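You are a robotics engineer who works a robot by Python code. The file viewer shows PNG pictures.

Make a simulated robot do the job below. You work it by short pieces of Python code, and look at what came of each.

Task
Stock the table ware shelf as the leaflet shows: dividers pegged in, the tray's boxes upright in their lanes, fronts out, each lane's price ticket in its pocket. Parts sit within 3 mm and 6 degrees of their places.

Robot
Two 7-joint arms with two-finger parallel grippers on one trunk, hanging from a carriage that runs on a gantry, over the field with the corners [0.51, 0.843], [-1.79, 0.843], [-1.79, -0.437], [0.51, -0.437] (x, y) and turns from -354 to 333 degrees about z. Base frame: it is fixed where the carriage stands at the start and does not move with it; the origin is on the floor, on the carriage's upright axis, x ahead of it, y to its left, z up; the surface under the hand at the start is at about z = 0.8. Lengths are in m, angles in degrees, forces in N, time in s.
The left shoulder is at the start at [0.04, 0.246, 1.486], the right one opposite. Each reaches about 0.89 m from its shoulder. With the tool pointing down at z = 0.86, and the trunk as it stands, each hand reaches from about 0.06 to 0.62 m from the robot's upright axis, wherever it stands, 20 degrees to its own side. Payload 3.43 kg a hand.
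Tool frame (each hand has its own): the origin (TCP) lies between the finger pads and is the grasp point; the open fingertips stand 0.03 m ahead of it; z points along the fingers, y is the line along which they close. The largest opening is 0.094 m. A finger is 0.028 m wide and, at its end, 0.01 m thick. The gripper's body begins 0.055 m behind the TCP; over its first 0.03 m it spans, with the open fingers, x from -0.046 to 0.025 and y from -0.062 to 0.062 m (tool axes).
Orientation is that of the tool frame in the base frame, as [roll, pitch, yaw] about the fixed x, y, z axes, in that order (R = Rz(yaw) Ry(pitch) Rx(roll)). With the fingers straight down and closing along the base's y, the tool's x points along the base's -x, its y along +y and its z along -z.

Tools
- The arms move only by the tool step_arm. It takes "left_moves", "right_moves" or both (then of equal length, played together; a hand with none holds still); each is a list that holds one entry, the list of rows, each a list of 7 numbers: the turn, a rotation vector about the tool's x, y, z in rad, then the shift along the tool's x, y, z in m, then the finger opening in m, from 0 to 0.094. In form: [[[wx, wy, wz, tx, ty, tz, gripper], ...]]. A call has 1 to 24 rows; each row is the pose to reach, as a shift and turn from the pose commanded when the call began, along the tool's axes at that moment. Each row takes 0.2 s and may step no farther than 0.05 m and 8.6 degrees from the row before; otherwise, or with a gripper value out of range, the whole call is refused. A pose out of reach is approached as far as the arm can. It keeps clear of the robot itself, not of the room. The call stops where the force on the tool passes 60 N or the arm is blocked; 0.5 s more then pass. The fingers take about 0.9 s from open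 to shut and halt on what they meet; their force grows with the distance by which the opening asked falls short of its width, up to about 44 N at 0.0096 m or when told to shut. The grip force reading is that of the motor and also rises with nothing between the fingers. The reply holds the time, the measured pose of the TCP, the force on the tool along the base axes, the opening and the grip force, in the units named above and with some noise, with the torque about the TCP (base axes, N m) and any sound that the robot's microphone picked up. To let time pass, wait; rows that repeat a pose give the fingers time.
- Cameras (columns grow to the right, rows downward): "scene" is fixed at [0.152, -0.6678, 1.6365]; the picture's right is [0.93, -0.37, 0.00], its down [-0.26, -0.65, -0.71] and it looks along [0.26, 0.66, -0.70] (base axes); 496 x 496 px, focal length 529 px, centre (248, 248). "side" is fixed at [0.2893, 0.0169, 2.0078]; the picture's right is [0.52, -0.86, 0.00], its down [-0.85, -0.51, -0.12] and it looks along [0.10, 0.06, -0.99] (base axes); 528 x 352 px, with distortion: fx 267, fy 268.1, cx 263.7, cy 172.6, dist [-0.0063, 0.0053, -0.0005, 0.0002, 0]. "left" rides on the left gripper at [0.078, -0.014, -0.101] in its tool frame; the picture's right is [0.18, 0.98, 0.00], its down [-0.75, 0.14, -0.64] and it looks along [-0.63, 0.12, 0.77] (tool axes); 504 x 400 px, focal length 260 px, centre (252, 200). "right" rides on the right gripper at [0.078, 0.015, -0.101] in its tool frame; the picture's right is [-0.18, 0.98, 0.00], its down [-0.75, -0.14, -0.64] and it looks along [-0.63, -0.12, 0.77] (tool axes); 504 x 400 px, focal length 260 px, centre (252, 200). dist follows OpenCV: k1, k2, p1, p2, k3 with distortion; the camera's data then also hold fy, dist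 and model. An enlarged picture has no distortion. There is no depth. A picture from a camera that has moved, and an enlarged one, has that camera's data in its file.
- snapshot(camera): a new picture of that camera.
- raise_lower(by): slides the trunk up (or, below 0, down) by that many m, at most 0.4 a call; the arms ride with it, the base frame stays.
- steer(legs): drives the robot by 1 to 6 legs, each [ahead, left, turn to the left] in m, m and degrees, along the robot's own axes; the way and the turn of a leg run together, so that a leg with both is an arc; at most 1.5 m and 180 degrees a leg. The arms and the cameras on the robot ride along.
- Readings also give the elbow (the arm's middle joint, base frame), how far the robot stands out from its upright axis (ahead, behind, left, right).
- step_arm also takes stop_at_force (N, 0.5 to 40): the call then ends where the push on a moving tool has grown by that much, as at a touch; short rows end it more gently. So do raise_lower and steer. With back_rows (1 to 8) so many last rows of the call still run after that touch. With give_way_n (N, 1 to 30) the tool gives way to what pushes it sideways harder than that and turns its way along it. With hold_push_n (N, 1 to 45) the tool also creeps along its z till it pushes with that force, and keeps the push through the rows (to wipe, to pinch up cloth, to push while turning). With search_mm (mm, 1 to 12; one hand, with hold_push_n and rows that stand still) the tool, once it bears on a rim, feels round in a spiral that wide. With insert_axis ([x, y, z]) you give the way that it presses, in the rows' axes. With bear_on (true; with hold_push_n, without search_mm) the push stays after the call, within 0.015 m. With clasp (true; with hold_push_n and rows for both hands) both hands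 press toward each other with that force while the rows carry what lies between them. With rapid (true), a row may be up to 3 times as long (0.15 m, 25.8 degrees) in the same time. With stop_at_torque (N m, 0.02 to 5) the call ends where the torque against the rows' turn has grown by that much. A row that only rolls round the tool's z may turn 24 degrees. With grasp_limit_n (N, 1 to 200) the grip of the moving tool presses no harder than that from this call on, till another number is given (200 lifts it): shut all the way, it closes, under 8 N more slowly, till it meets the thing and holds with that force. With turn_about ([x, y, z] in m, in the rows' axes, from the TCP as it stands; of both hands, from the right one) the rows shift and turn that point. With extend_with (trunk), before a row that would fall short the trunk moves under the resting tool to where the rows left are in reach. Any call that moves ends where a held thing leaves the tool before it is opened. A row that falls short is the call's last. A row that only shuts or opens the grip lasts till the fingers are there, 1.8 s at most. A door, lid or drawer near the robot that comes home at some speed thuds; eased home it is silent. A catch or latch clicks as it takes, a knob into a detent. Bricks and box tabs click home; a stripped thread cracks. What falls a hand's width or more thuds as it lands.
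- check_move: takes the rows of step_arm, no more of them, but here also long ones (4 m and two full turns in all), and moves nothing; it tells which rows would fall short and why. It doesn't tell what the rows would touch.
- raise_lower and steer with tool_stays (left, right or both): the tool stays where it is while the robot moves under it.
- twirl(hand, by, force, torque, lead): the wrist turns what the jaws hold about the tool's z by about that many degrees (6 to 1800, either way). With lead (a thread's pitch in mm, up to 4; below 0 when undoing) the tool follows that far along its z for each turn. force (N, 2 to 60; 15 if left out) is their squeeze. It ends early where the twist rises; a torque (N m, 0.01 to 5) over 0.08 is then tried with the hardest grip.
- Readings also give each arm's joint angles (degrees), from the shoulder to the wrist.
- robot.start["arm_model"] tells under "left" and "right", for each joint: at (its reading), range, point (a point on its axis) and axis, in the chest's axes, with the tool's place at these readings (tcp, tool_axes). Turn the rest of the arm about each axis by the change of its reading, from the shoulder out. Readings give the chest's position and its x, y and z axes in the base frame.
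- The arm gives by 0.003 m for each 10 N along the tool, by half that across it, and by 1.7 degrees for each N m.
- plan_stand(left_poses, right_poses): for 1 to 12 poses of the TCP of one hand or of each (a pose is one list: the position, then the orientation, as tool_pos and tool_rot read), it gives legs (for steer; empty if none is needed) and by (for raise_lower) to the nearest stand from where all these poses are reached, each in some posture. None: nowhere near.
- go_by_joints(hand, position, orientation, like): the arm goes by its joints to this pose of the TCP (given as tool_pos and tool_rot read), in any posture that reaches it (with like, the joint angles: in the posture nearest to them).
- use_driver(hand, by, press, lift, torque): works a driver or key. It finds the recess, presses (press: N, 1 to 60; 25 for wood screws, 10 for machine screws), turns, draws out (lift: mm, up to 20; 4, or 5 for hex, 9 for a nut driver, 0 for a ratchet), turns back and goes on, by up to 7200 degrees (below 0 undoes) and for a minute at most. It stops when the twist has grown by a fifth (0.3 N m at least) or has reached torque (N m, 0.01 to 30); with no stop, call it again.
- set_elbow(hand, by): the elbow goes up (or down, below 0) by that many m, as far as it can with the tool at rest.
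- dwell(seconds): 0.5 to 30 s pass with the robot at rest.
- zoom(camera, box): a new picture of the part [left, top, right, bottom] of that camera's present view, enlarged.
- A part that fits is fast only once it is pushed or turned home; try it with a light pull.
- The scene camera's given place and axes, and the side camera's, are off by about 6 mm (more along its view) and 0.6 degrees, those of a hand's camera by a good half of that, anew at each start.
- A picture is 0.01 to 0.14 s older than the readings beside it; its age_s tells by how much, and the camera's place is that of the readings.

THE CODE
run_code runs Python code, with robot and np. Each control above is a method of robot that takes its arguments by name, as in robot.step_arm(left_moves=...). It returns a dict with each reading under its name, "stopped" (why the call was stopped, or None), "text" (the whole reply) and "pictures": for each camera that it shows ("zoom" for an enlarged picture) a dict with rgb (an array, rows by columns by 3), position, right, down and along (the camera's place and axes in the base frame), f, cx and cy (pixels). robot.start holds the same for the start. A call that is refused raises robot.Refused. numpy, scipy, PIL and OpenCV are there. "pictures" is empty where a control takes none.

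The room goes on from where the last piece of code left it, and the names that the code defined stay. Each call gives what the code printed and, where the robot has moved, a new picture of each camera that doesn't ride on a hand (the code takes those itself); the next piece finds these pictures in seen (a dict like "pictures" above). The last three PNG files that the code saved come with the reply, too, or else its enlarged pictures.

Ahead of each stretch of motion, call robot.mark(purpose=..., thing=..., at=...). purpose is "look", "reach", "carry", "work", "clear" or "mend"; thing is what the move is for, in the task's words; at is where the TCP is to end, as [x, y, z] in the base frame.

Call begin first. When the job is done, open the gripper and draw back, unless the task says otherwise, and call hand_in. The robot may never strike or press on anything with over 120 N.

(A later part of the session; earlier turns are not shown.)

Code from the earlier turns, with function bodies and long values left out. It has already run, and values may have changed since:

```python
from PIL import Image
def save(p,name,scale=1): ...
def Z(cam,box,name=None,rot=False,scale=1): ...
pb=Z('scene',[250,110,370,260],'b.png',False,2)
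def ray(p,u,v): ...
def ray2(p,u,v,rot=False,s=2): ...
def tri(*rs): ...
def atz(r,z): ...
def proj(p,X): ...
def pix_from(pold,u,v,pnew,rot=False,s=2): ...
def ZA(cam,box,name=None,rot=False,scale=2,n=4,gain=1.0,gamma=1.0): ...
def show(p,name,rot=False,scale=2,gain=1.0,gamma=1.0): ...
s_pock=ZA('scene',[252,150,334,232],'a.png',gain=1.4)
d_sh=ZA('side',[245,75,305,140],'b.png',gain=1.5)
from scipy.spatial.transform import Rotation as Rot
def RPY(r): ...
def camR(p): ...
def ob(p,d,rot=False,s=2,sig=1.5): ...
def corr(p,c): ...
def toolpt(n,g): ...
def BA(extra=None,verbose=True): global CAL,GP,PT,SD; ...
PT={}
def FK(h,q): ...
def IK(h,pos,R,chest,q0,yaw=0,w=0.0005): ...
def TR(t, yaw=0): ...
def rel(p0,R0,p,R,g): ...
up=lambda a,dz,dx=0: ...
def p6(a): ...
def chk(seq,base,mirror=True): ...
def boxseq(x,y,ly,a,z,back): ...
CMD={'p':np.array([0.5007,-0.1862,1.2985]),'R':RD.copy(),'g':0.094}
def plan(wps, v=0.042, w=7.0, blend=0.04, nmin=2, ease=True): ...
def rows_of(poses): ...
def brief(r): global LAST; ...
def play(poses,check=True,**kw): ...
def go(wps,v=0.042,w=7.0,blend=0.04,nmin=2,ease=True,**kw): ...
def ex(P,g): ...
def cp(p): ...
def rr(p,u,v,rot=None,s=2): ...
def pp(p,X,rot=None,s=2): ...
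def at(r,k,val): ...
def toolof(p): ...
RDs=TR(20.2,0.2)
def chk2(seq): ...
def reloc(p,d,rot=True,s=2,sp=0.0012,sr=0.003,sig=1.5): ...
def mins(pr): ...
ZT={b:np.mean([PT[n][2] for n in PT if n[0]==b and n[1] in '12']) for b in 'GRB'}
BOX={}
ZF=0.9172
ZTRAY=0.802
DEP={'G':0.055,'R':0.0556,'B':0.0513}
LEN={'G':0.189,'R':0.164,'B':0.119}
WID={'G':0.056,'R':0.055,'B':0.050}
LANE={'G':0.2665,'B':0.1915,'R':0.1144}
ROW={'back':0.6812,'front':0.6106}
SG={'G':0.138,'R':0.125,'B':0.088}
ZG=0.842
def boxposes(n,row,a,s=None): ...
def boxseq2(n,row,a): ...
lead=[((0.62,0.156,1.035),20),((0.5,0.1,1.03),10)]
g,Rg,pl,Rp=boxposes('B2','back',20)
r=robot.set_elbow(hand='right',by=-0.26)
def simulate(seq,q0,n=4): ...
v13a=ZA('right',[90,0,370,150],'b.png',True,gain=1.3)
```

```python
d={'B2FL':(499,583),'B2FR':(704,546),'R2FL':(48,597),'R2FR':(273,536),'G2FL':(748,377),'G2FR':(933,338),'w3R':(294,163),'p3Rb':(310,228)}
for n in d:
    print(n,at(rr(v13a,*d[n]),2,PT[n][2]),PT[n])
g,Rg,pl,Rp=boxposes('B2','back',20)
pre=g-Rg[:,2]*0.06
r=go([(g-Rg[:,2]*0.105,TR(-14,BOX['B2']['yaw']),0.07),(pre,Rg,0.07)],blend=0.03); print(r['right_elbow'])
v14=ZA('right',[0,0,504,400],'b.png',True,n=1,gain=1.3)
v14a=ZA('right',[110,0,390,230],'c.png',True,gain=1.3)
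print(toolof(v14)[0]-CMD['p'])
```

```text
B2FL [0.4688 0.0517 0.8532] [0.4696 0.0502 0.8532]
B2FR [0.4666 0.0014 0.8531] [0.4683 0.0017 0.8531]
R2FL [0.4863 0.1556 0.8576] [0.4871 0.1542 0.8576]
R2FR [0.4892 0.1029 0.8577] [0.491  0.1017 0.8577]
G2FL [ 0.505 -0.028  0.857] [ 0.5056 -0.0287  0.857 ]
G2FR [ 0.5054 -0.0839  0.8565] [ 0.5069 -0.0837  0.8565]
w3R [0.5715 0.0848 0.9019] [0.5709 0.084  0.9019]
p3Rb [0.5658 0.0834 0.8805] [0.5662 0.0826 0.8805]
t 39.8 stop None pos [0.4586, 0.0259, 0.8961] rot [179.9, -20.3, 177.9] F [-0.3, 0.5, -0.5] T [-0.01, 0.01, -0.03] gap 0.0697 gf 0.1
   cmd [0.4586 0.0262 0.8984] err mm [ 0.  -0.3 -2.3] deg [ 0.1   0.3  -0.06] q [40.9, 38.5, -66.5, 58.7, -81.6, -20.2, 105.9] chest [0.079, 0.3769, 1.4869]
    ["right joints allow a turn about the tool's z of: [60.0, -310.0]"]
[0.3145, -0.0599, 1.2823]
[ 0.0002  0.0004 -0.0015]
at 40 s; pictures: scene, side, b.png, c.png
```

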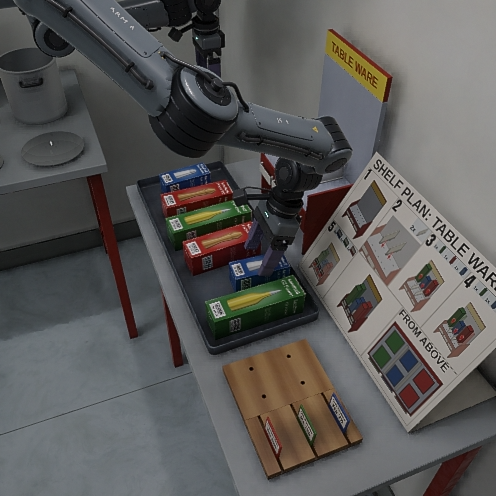

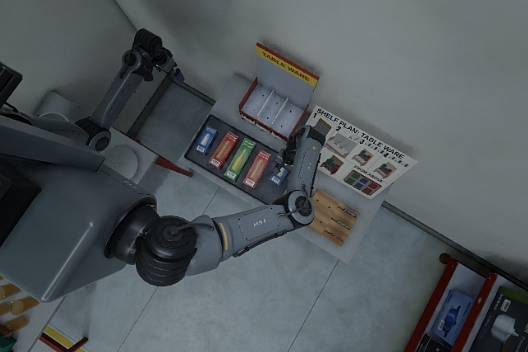

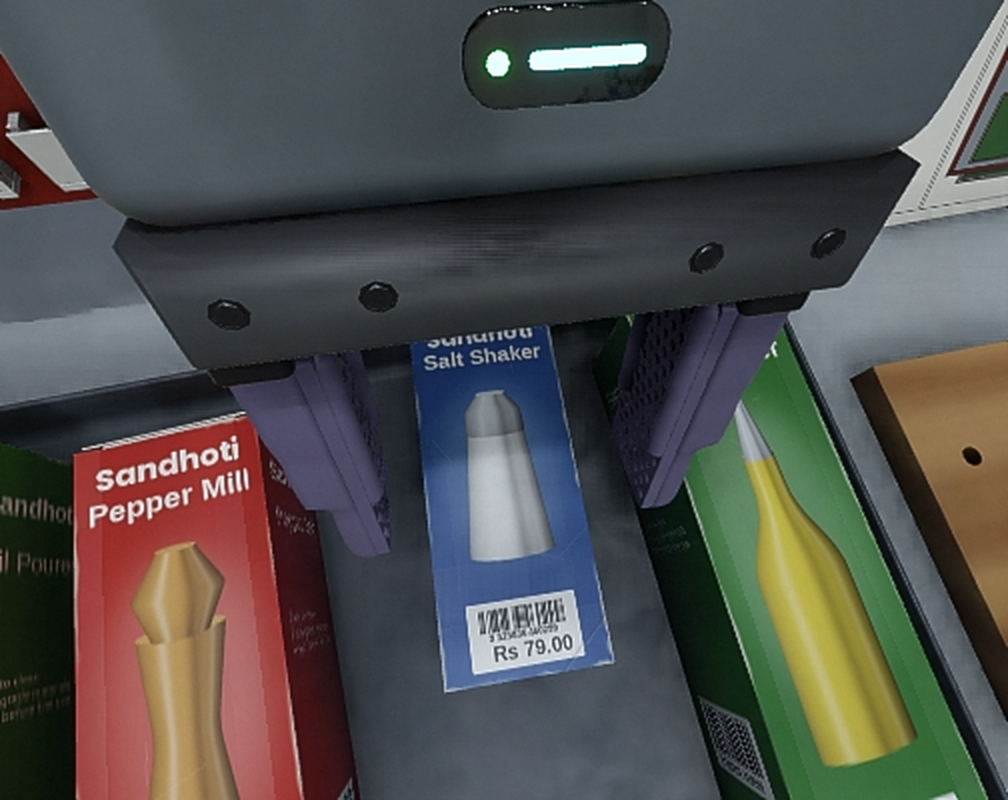

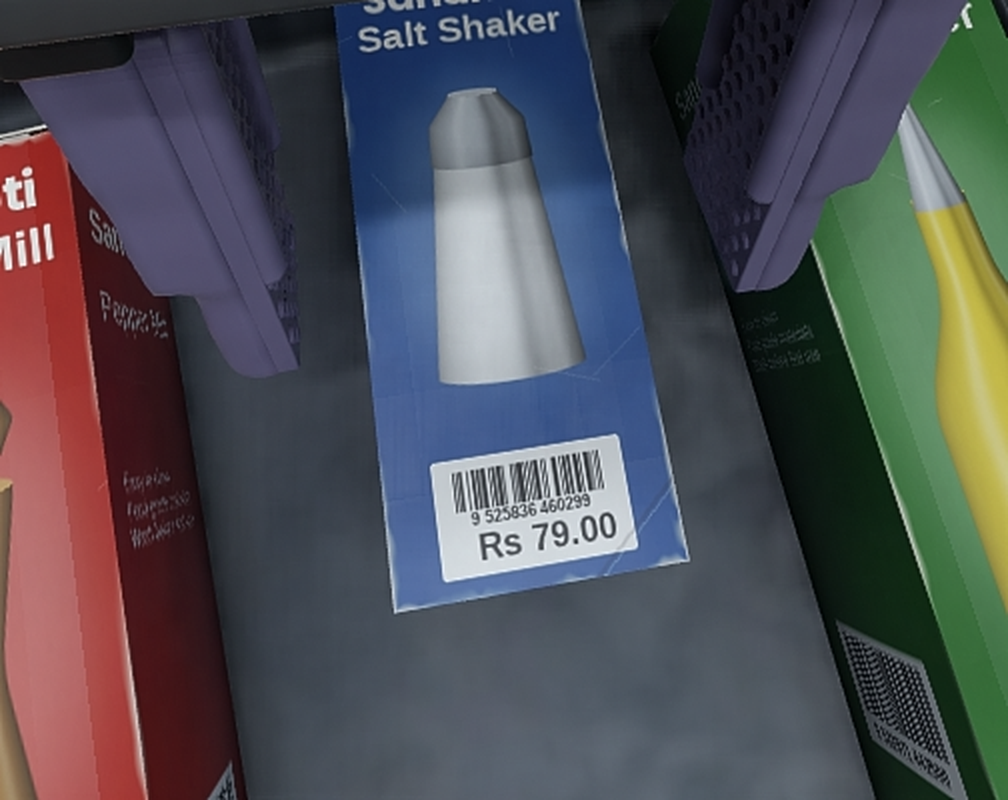

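```python
def boxfit(p,k,L0,R0,L1,R1):
    z=ZT[k]; X=[at(rr(p,*q),2,z) for q in(L0,R0,L1,R1)]
    a=np.degrees(np.arctan2((X[2]-X[0])[1],(X[2]-X[0])[0])); b=np.degrees(np.arctan2((X[3]-X[1])[1],(X[3]-X[1])[0]))
    yaw=(a+b)/2; off=toolof(p)[0]-CMD['p']
    m0=(X[0]+X[1])/2; n=np.array([-np.sin(np.radians(yaw)),np.cos(np.radians(yaw)),0])
    print('yaw',round(a,2),round(b,2),'near mid',m0,'width',round((X[0]-X[1])@n,4),'cam-tool minus cmd',(off*1000).round(1),np.degrees(Rot.from_matrix(toolof(p)[1]@CMD['R'].T).as_rotvec()).round(2))
    return m0,yaw,off
m0,yaw,off=boxfit(v14a,'B',(394,613),(689,561),(334,10),(583,10))
u=np.array([np.cos(np.radians(yaw)),np.sin(np.radians(yaw)),0])
g2=m0+u*0.088; g2[2]=ZG; g2=g2-off*[1,1,0.6]; print(g,g2)
assert np.abs(g2-g).max()<0.003
Rg=TR(-20,yaw)
r=go([(g2-Rg[:,2]*0.03,Rg,0.064),(g2,Rg,0.064)],v=0.025)
r=play([(g2,Rg,0.0)],check=False,grasp_limit_n=25)
v15=ZA('right',[110,0,390,230],'c.png',True,gain=1.3)
s15=ZA('scene',[215,205,305,295],'a.png',gain=1.5)
```

```text
yaw -3.42 -3.77 near mid [0.3941 0.0312 0.8533] width 0.0494 cam-tool minus cmd [ 0.2  0.4 -1.5] [0.12 0.29 0.05]
[0.4381 0.027  0.842 ] [0.4817 0.0253 0.8429]
Traceback (most recent call last):
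  File "code41", line 12, in <module>
    assert np.abs(g2-g).max()<0.003
           ^^^^^^^^^^^^^^^^^^^^^^^^
AssertionError
at 40 s; pictures: none, as the robot has not moved
```

```python
t1b=ZA('scene',[195,245,315,345],'a.png',gain=1.5)
t2b=ZA('scene',[152,155,272,280],'b.png',gain=1.5)
t3b=ZA('side',[190,115,320,225],'c.png',gain=1.5)
```

```text
at 40 s; pictures: a.png, b.png, c.png
```

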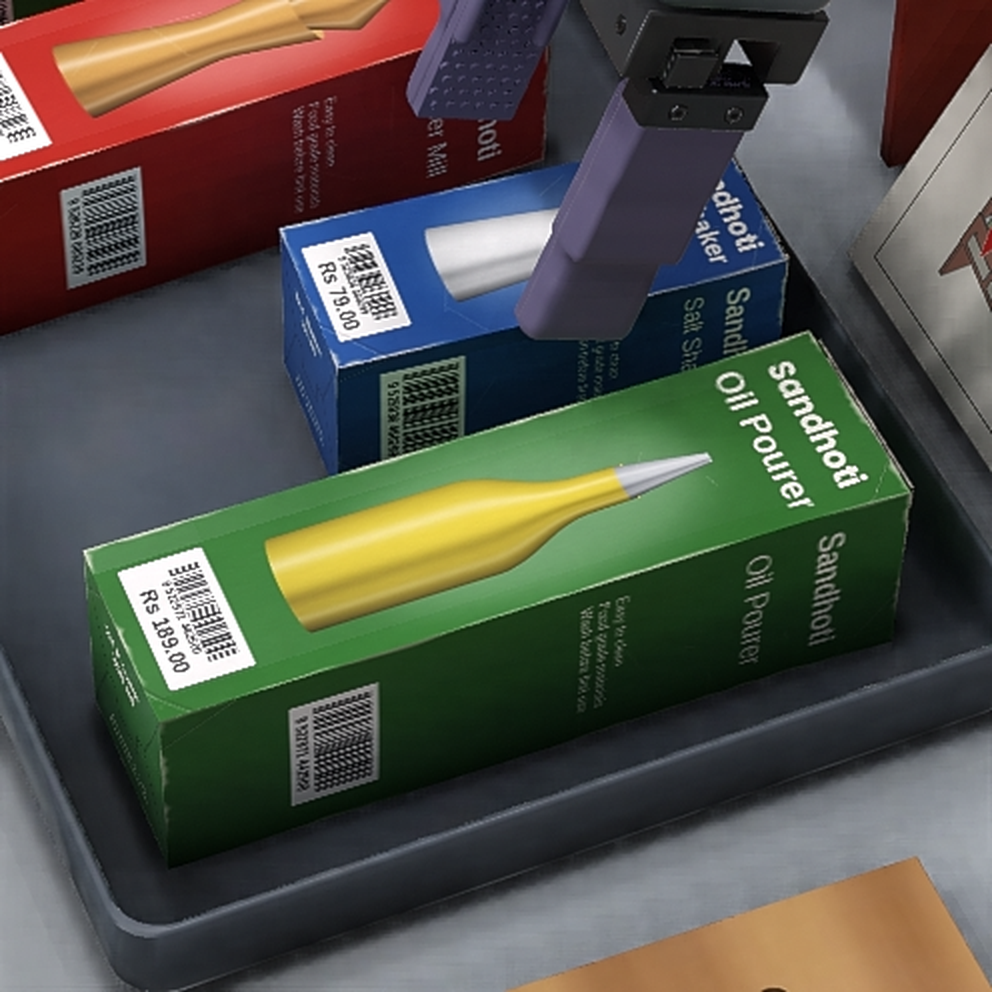

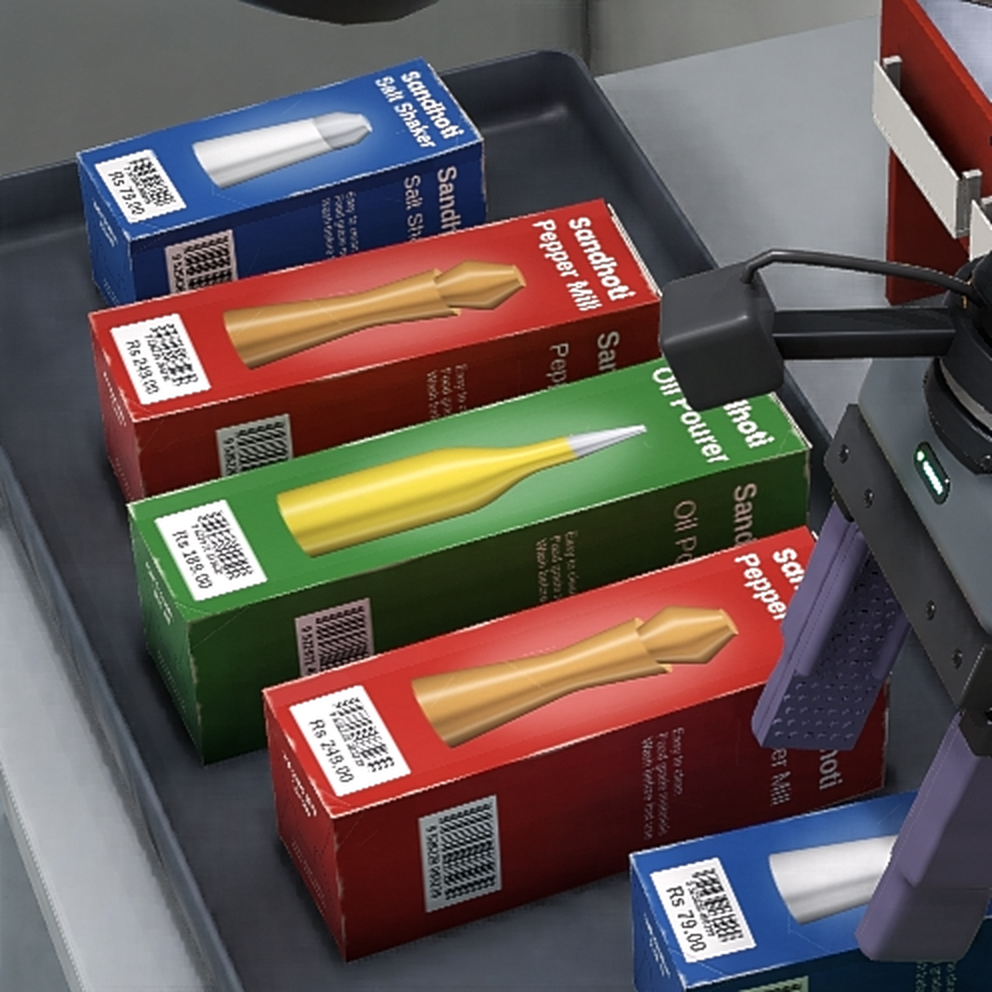

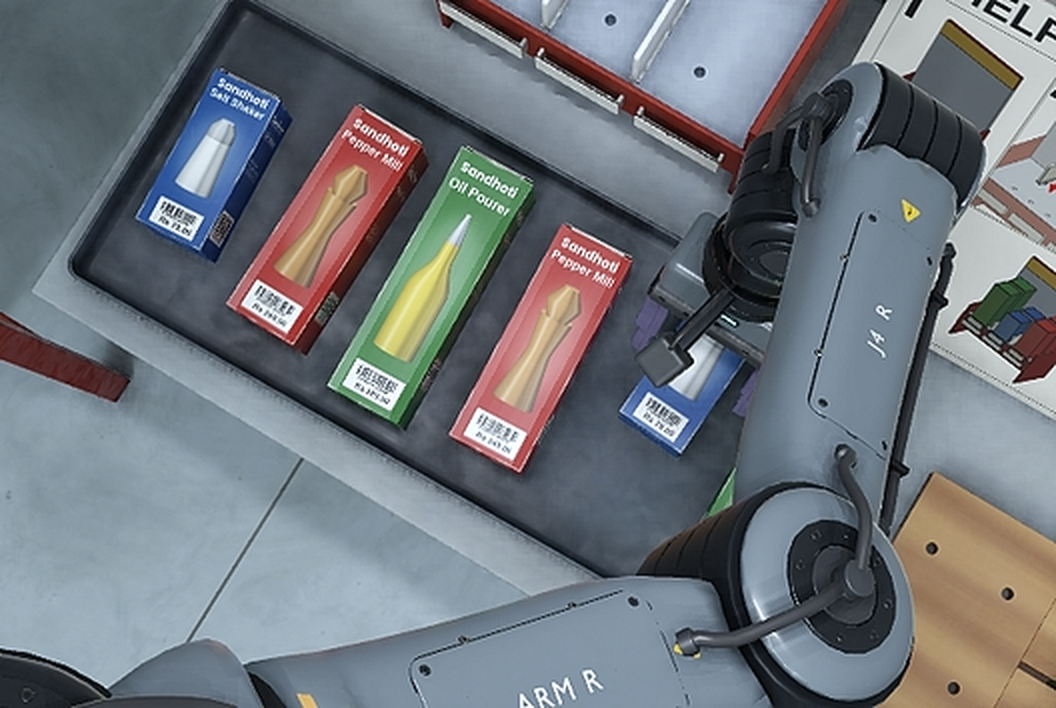

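```python
print([at(rr(t1b,*c),2,ZT['B']).round(4) for c in [(280,229),(339,367),(789,255)]])
Rg=TR(-20,-3.6)
robot.mark(purpose='reach',thing='blue salt shaker box',at=list(map(float,g2)))
r=go([(g2-Rg[:,2]*0.028+[-0.008,0,0],Rg,0.064),(g2,Rg,0.064)],v=0.022,blend=0.02)
v15=ZA('right',[110,0,390,230],'c.png',True,gain=1.3)
s15=ZA('scene',[220,195,320,295],'a.png',gain=1.5)
print(toolof(v15)[0])
```

```text
[array([0.3973, 0.0543, 0.8533]), array([0.3948, 0.005 , 0.8533]), array([ 0.5131, -0.    ,  0.8533])]
t 41.2 stop None pos [0.481, 0.0246, 0.8408] rot [179.9, -20.2, 176.4] F [-1.1, -0.3, 0.7] T [0.04, 0.0, 0.02] gap 0.064 gf 0.2
   cmd [0.4817 0.0253 0.8429] err mm [-0.7 -0.7 -2.1] deg [ 0.11  0.19 -0.03] q [44.6, 25.6, -72.9, 30.3, -72.7, -14.4, 92.4] chest [0.0789, 0.3769, 1.4872]
    ["right joints allow a turn about the tool's z of: [90.0, -310.0]"]
[0.4808 0.0264 0.8419]
at 41 s; pictures: scene, side, c.png, a.png
```

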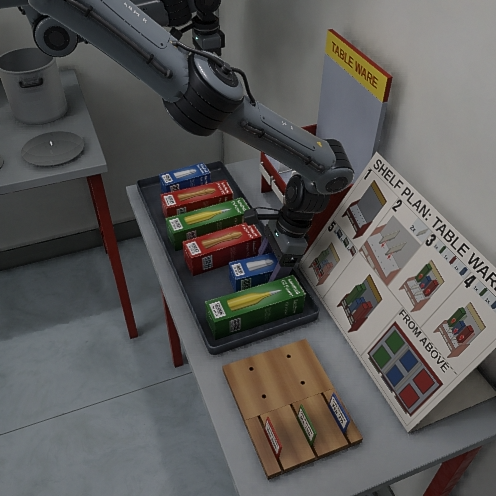

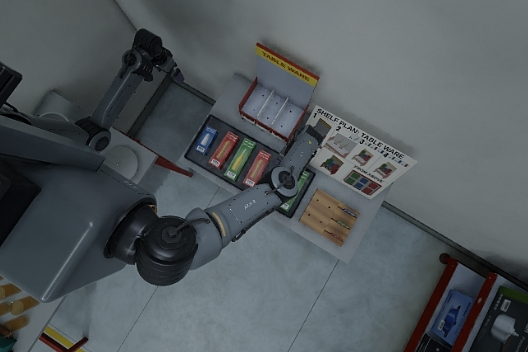

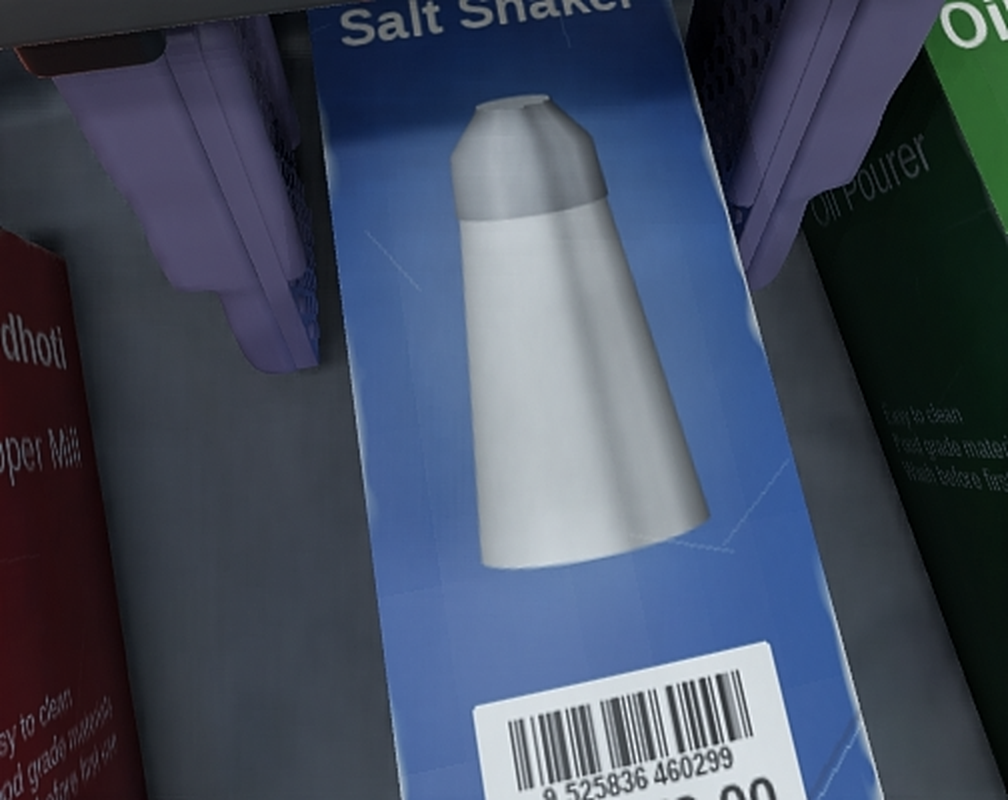

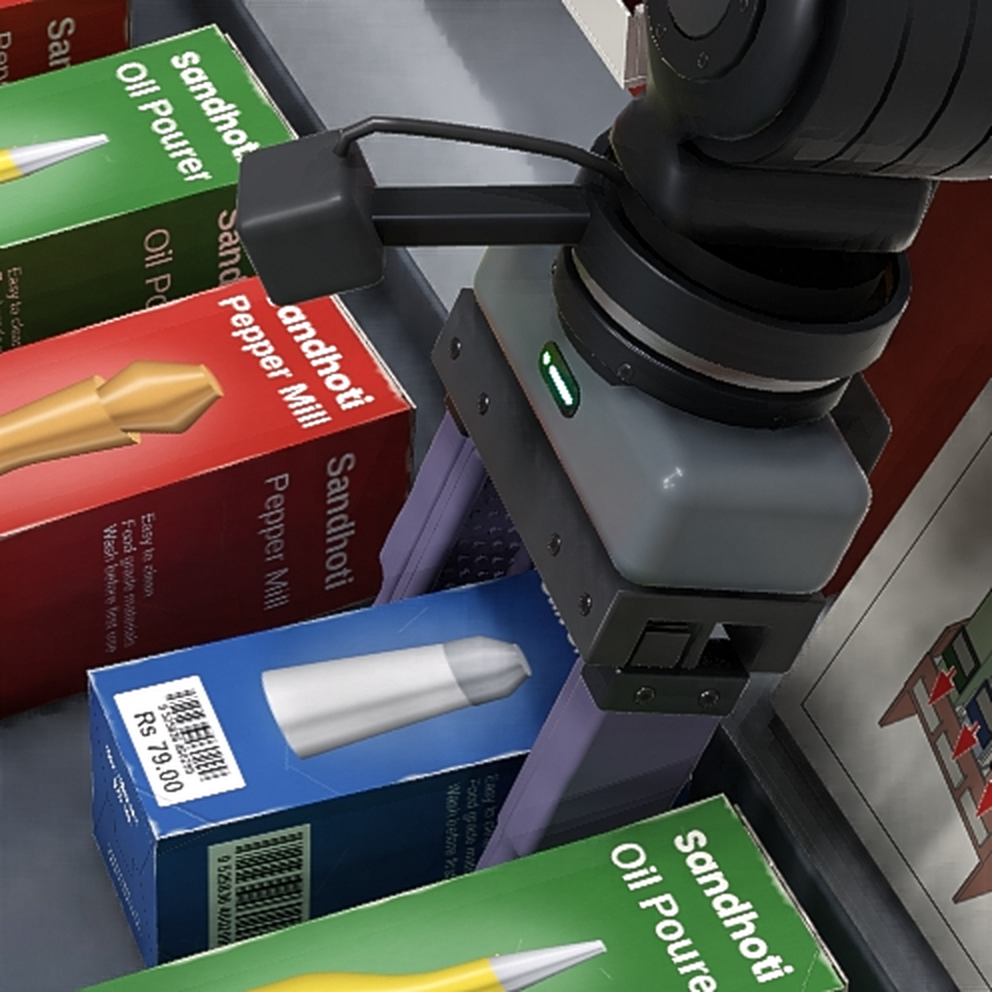

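```python
r=play([(g2,Rg,0.0)],check=False,grasp_limit_n=25)
assert 0.044<r['right_finger_gap']<0.054
v16=ZA('right',[110,0,390,230],'c.png',True,gain=1.3); tg,Rtg=toolof(v16); print('grasp tool',tg,np.degrees(Rot.from_matrix(Rtg@Rg.T).as_rotvec()))
Rp=TR(70,0.1)
pl=np.array([ROW['back']-(0.8417-(ZTRAY+DEP['B']/2)),LANE['B']-0.0007,ZF+0.087])
robot.mark(purpose='carry',thing='blue salt shaker box',at=list(map(float,pl)))
def carry(g,a,yaw,pl,Rp,hz=0.007,mid=None,top=0.07):
    mid=mid if mid is not None else np.array([0.475,(g[1]+pl[1])/2,pl[2]+0.025])
    return plan([(g+[-0.004,0,0.075],TR(-a+5,yaw),0.0),(mid,TR(28,yaw/2),0.0),(np.array([min(0.555,pl[0]-0.05),pl[1],pl[2]+top]),Rp,0.0),(pl+[-0.006,0,top-0.012],Rp,0.0),(pl+[0,0,hz],Rp,0.0)],blend=[0.035,0.05,0.04,0.03],v=0.04,w=7.2)
P1=carry(g2,20,-3.6,pl,Rp); print(len(P1))
def boxtrace(P,g,Rg_,k,s):
    cs=np.array([[x,y,z] for x in(-s,LEN[k]-s) for y in(-WID[k]/2,WID[k]/2) for z in(ZTRAY-g[2],ZTRAY+DEP[k]-g[2])])
    yaw=np.degrees(np.arctan2(-Rg_[0,1],Rg_[1,1])); cs=cs@Rot.from_euler('z',yaw,degrees=True).as_matrix().T@Rg_
    for p,R,_ in P:
        W=p+cs@R.T; print(p.round(3),'tilt',round(np.degrees(np.arctan2(R[0,2],-R[2,2]))),'zmin',W[:,2].min().round(3),'xmax',W[:,0].max().round(3))
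boxtrace(P1,g2,Rg,'B',0.087)
print(robot.check_move(right_moves=[rows_of(P1)])['text'])
```

```text
t 42.5 stop None pos [0.4813, 0.0247, 0.8409] rot [179.8, -20.1, 176.4] F [-0.7, 0.0, -0.7] T [0.01, 0.02, -0.01] gap 0.0532 gf 26.7
   cmd [0.4817 0.0253 0.8429] err mm [-0.4 -0.6 -2. ] deg [ 0.19  0.09 -0.07] q [44.6, 25.5, -72.9, 30.2, -72.7, -14.2, 92.3] chest [0.079, 0.3769, 1.4872]
    ['right_mean force: [0.15, 0.02, -0.07]', "right joints allow a turn about the tool's z of: [90.0, -310.0]"]
grasp tool [0.4807 0.0266 0.8423] [ 0.2279  0.2484 -0.1014]
19
[0.481 0.025 0.862] tilt -19 zmin 0.819 xmax 0.515
[0.479 0.027 0.9  ] tilt -16 zmin 0.852 xmax 0.515
[0.477 0.037 0.931] tilt -9 zmin 0.875 xmax 0.518
[0.477 0.05  0.951] tilt -2 zmin 0.885 xmax 0.521
[0.476 0.063 0.968] tilt 4 zmin 0.895 xmax 0.524
[0.476 0.076 0.986] tilt 11 zmin 0.906 xmax 0.526
[0.477 0.089 1.003] tilt 18 zmin 0.917 xmax 0.528
[0.48  0.102 1.017] tilt 25 zmin 0.927 xmax 0.533
[0.487 0.116 1.03 ] tilt 32 zmin 0.936 xmax 0.54
[0.496 0.129 1.04 ] tilt 39 zmin 0.944 xmax 0.548
[0.508 0.142 1.048] tilt 45 zmin 0.952 xmax 0.559
[0.521 0.156 1.055] tilt 52 zmin 0.96 xmax 0.57
[0.535 0.169 1.062] tilt 59 zmin 0.969 xmax 0.581
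[0.555 0.183 1.069] tilt 66 zmin 0.979 xmax 0.598
[0.591 0.191 1.07 ] tilt 70 zmin 0.983 xmax 0.632
[0.629 0.191 1.066] tilt 70 zmin 0.979 xmax 0.67
[0.661 0.191 1.048] tilt 70 zmin 0.961 xmax 0.702
[0.666 0.191 1.022] tilt 70 zmin 0.935 xmax 0.707
[0.667 0.191 1.011] tilt 70 zmin 0.924 xmax 0.708
every row is in reach
at 42 s; pictures: scene, side, c.png
```

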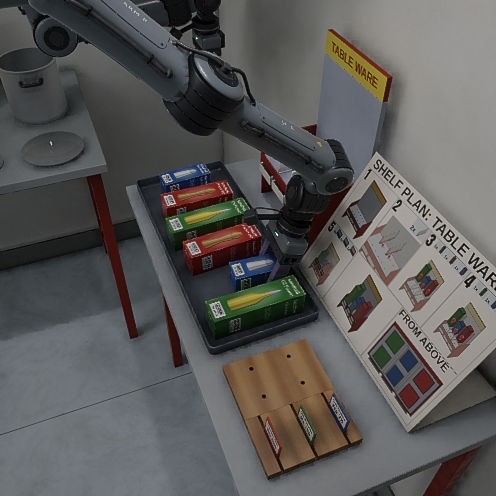

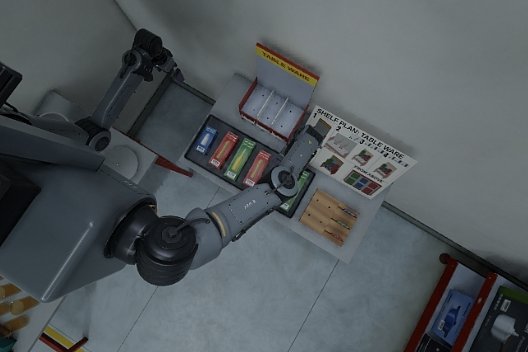

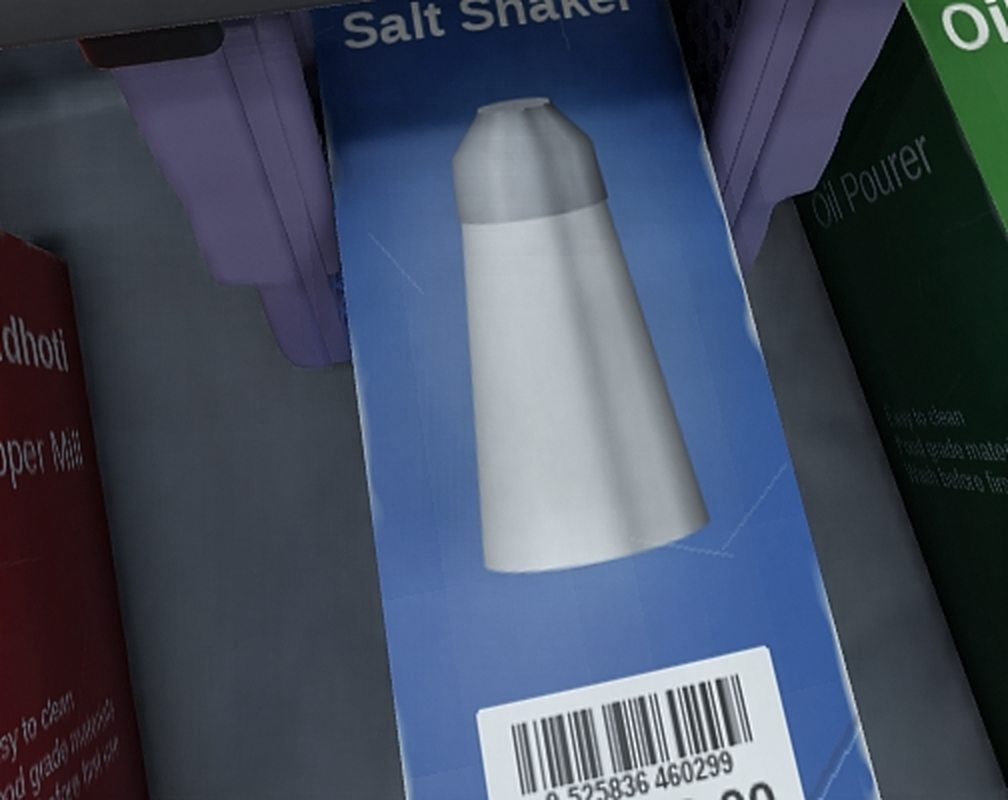

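```python
r=play(P1,check=False); print(r['right_elbow'])
s17=ZA('scene',[270,105,365,200],'a.png',gain=1.6)
d17=ZA('side',[245,75,305,140],'b.png',gain=1.5)
v17=ZA('right',[110,0,390,230],'c.png',True,gain=1.3); print(toolof(v17)[0]-CMD['p'],np.degrees(Rot.from_matrix(toolof(v17)[1]@CMD['R'].T).as_rotvec()))
```

```text
t 46.7 stop None pos [0.6675, 0.1917, 1.0091] rot [179.9, 69.8, 179.9] F [0.4, 0.3, -1.3] T [0.01, 0.02, 0.01] gap 0.0531 gf 25.0
   cmd [0.6672 0.1908 1.0112] err mm [ 0.3  0.9 -2.1] deg [ 0.03  0.2  -0.11] q [36.0, 34.2, -89.6, 80.9, 44.1, -37.2, 59.4] chest [0.0799, 0.3757, 1.489]
    ["right joints allow a turn about the tool's z of: [180.0, -280.0]"]
[0.2962, -0.0328, 1.247]
[ 0.0015  0.0013 -0.0025] [-0.0553  0.063  -0.1498]
at 47 s; pictures: scene, side, a.png, b.png, c.png
```

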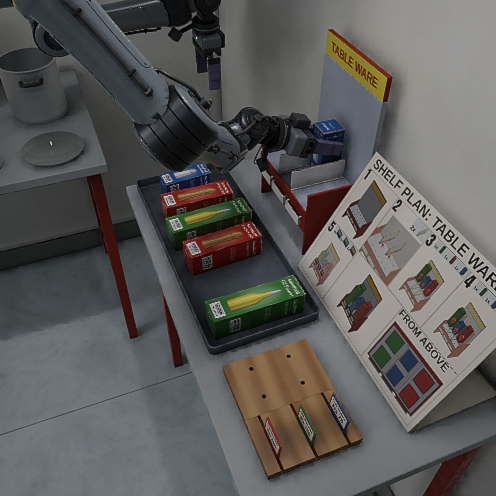

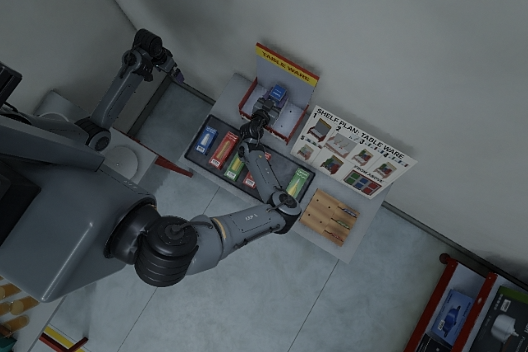

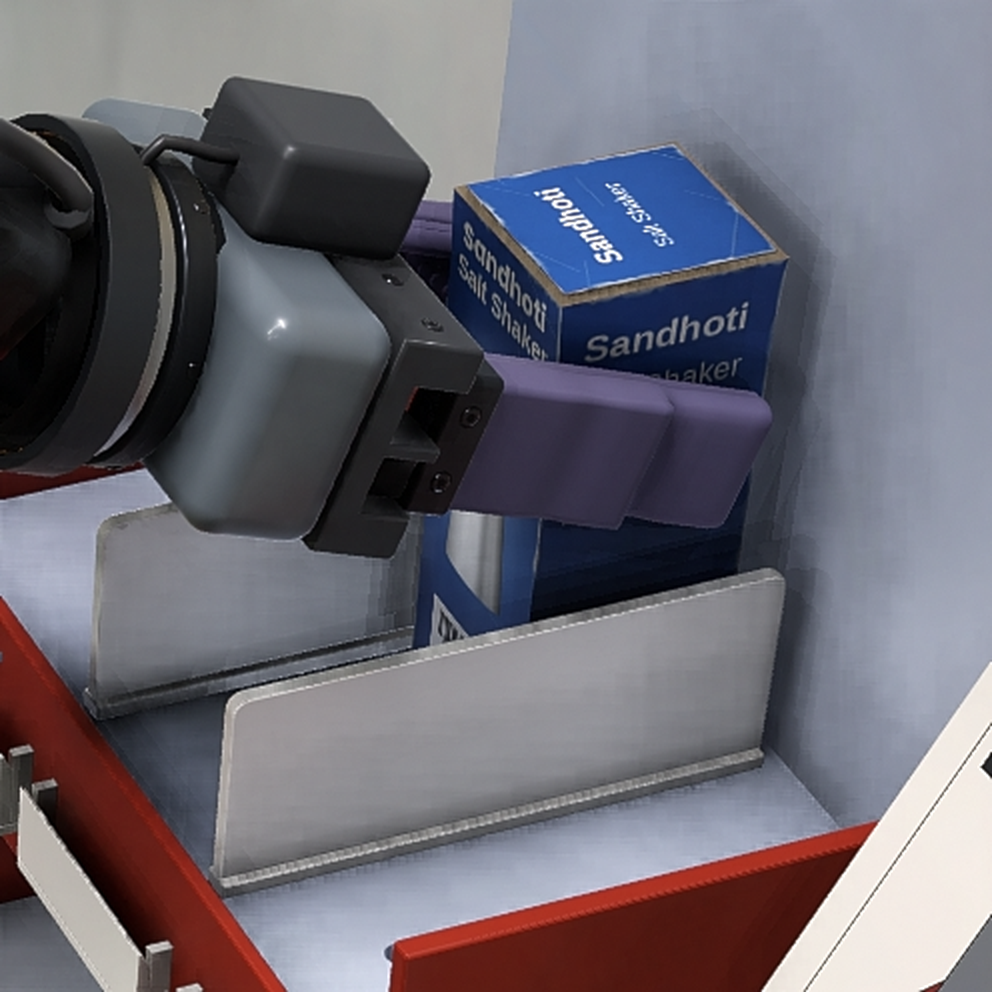

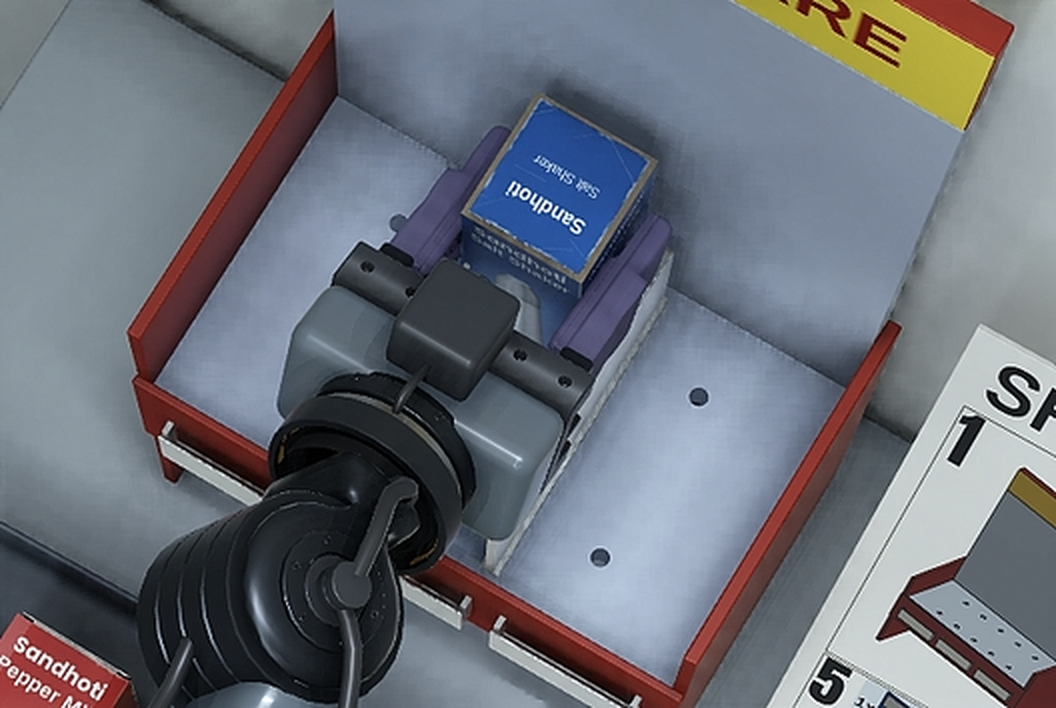

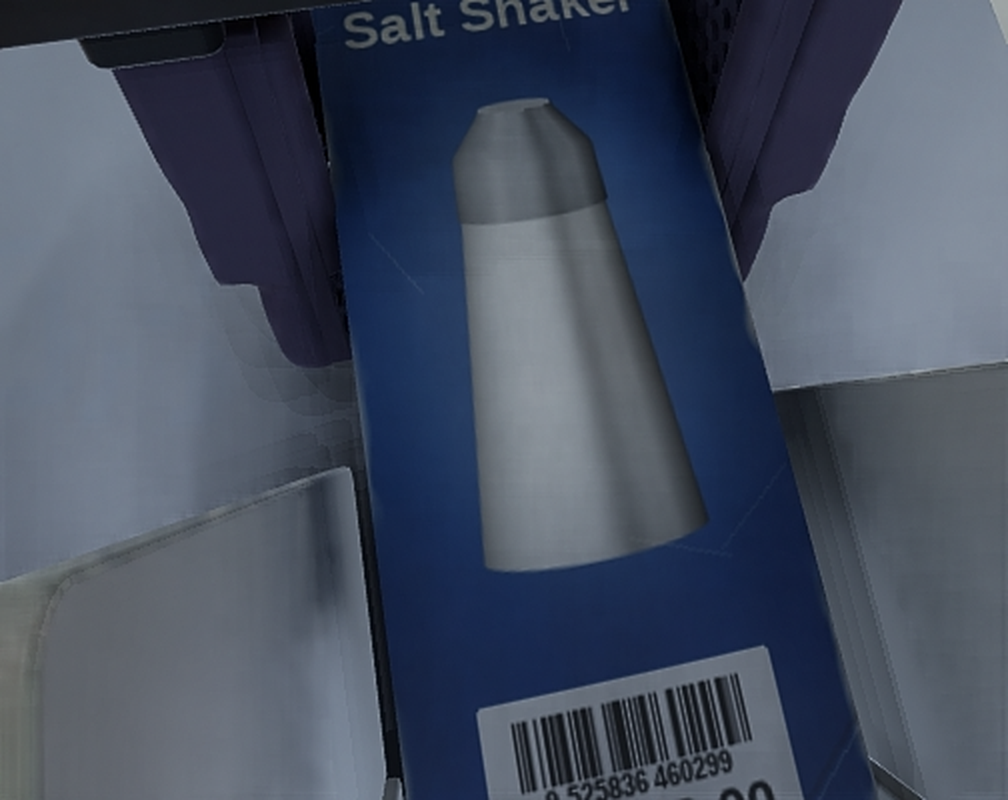

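```python
def topfit(ps,cs,pd_,cd,k,row):
    X=[];E=[]
    for a,b in zip(cs,cd):
        x,e=tri(rr(ps,*a),rr(pd_,*b)); X.append(x);E.append(float(e[0]))
    X=np.array(X); c=X.mean(0)   # FL,FR,BR,BL
    ax=(X[2]+X[3]-X[0]-X[1])/2; ay=(X[0]+X[3]-X[1]-X[2])/2
    yaw=(np.degrees(np.arctan2(ax[1],ax[0]))+np.degrees(np.arctan2(-ay[0],ay[1])))/2
    err=c-[ROW[row],LANE[k],ZF+LEN[k]]
    print('centre',c,'err mm',(err*1000).round(1),'yaw',round(yaw,1),'size',round(np.linalg.norm(ax),4),round(np.linalg.norm(ay),4),'miss',E)
    return err
print('hole check',tri(rr(pb,441,512),rr(d_sh,524,513)),tri(rr(s_pock,964,364),rr(d_sh,623,353)),PT['hF4'],PT['hB4'])
err=topfit(s17,[(455,188),(562,303),(789,257),(675,141)],d17,[(461,212),(581,283),(660,161),(541,92)],'B','back')
print('front right edge low',at(rr(s17,531,615),1,0.1915-0.025+err[1]),'high',at(rr(s17,562,303),1,0.1915-0.025+err[1]))
```

```text
hole check (array([0.609 , 0.1577, 0.9167]), [np.float64(0.0), np.float64(0.0)]) (array([0.6839, 0.1576, 0.917 ]), [np.float64(0.1), np.float64(0.1)]) [0.609  0.1576 0.9171] [0.684  0.1576 0.9171]
centre [0.6805 0.1912 1.0381] err mm [-0.7 -0.3  1.9] yaw -0.8 size 0.0515 0.0488 miss [0.1, 0.3, 0.0, 0.3]
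front right edge low [0.6558 0.1662 0.9629] high [0.6541 0.1662 1.0393]
at 47 s; pictures: none, as the robot has not moved
```

```python
def overlay(p,polys,name,gain=1.6,gamma=0.8):
    from PIL import ImageDraw
    show(p,name,p['cam'] in('left','right'),2,gain,gamma); im=Image.open(name); D=ImageDraw.Draw(im)
    for a,b in polys:
        for s in np.linspace(0,1,13):
            u,v=pp(p,np.array(a)*(1-s)+np.array(b)*s); D.ellipse([u-1.2,v-1.2,u+1.2,v+1.2],fill=(255,255,0))
    im.save(name)
def boxedges(c,k,z0,W=None,Dp=None):
    w=(W or WID[k])/2; d=(Dp or DEP[k])/2; cs=[(-d,w),(-d,-w),(d,-w),(d,w)]; E=[]
    for i,(x,y) in enumerate(cs):
        x2,y2=cs[(i+1)%4]
        E.append(((c[0]+x,c[1]+y,z0+LEN[k]),(c[0]+x2,c[1]+y2,z0+LEN[k])))
        if i<3: E.append(((c[0]+x,c[1]+y,z0),(c[0]+x,c[1]+y,z0+LEN[k])))
    return E
overlay(s17,boxedges((0.6805,0.1912),'B',ZF+0.002,0.049,0.0515),'a.png',2.0,0.7)
```

```text
at 47 s; pictures: a.png
```

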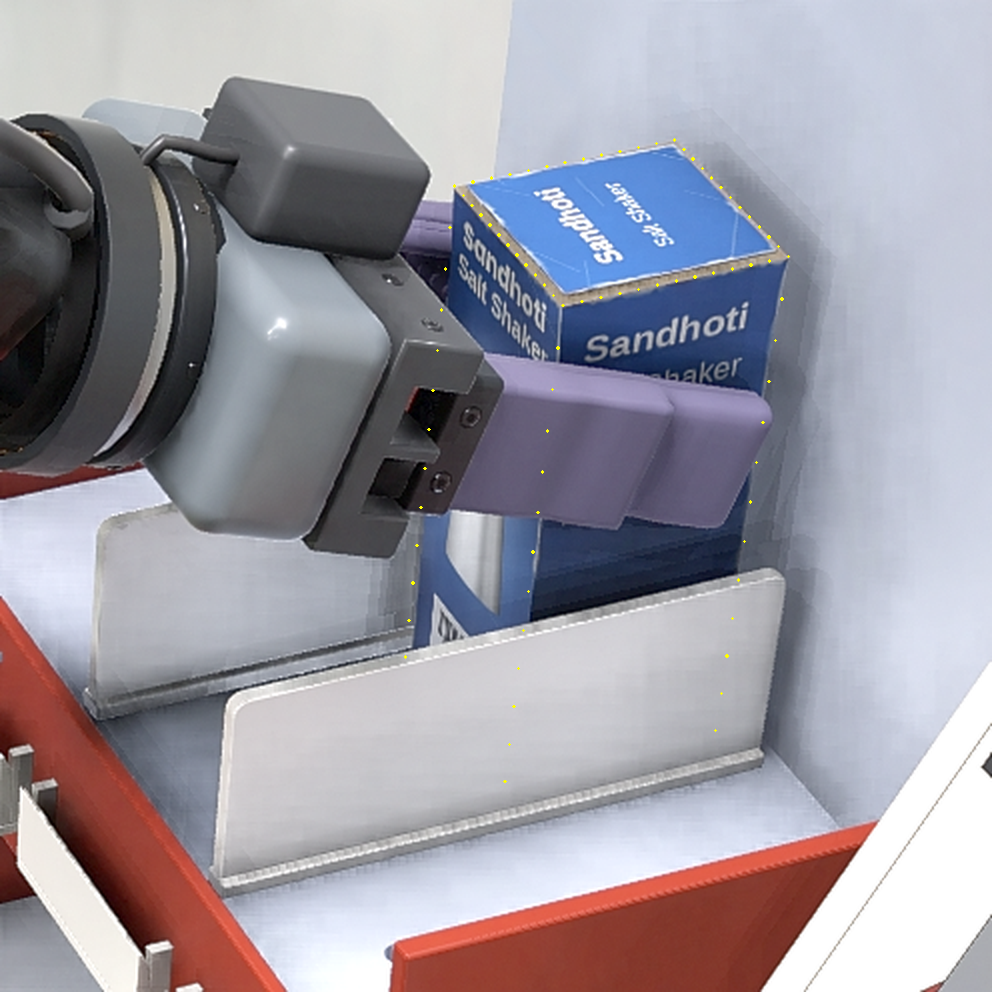

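```python
def setdown(dx,dy,depth,R,f=4):
    b=CMD['p']+[dx,dy,0]; z0=CMD['p'][2]; zr0=LAST['right_tool_pos'][2]
    n=int(np.ceil(depth/0.002))
    r=play([(b-[0,0,depth*(i+1)/n],R,0.0) for i in range(n)],stop_at_force=f,check=False)
    if r['stopped']: CMD['p']=np.array([b[0],b[1],z0+r['right_tool_pos'][2]-zr0])
    return r
r=setdown(0.0003,0.0003,0.010,Rp)
assert r['stopped']
robot.mark(purpose='clear',thing='blue salt shaker box',at=list(map(float,CMD['p']-Rp[:,2]*0.1)))
r=play([(CMD['p'].copy(),Rp,0.064)],check=False)
s18=ZA('scene',[270,105,365,200],'a.png',gain=1.6)
d18=ZA('side',[245,75,305,140],'b.png',gain=1.5)
```

```text
t 48.1 stop stopped in row 4 (right hand): the force on the tool changed by as much as was asked; the commanded pose now lies on the row's line, as far along as the tool got pos [0.6687, 0.1903, 1.0064] rot [179.8, 69.9, 179.8] F [-0.1, 0.4, 0.6] T [0.05, 0.0, 0.0] gap 0.0531 gf 25.1
   cmd [0.6687 0.1903 1.0064] err mm [0. 0. 0.] deg [ 0.07  0.1  -0.11] q [35.7, 34.0, -89.4, 80.3, 44.0, -36.9, 59.5] chest [0.08, 0.3757, 1.4889]
    ["right joints allow a turn about the tool's z of: [180.0, -280.0]", "stopped in row 4 (right hand): the force on the tool changed by as much as was asked; the commanded pose now lies on the row's line, as far along as the tool got"]
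t 48.9 stop None pos [0.6686, 0.1902, 1.0063] rot [179.8, 69.9, 179.8] F [-0.4, 0.9, -0.2] T [-0.02, -0.01, 0.03] gap 0.0643 gf 0.1
   cmd [0.6674 0.1911 1.0085] err mm [ 1.1 -0.9 -2.2] deg [ 0.07  0.1  -0.11] q [35.7, 34.0, -89.4, 80.3, 44.0, -36.9, 59.5] chest [0.08, 0.3757, 1.489]
    ['right_mean force: [-0.27, -0.23, 0.16]', "right joints allow a turn about the tool's z of: [180.0, -280.0]"]
at 49 s; pictures: scene, side, a.png, b.png
```

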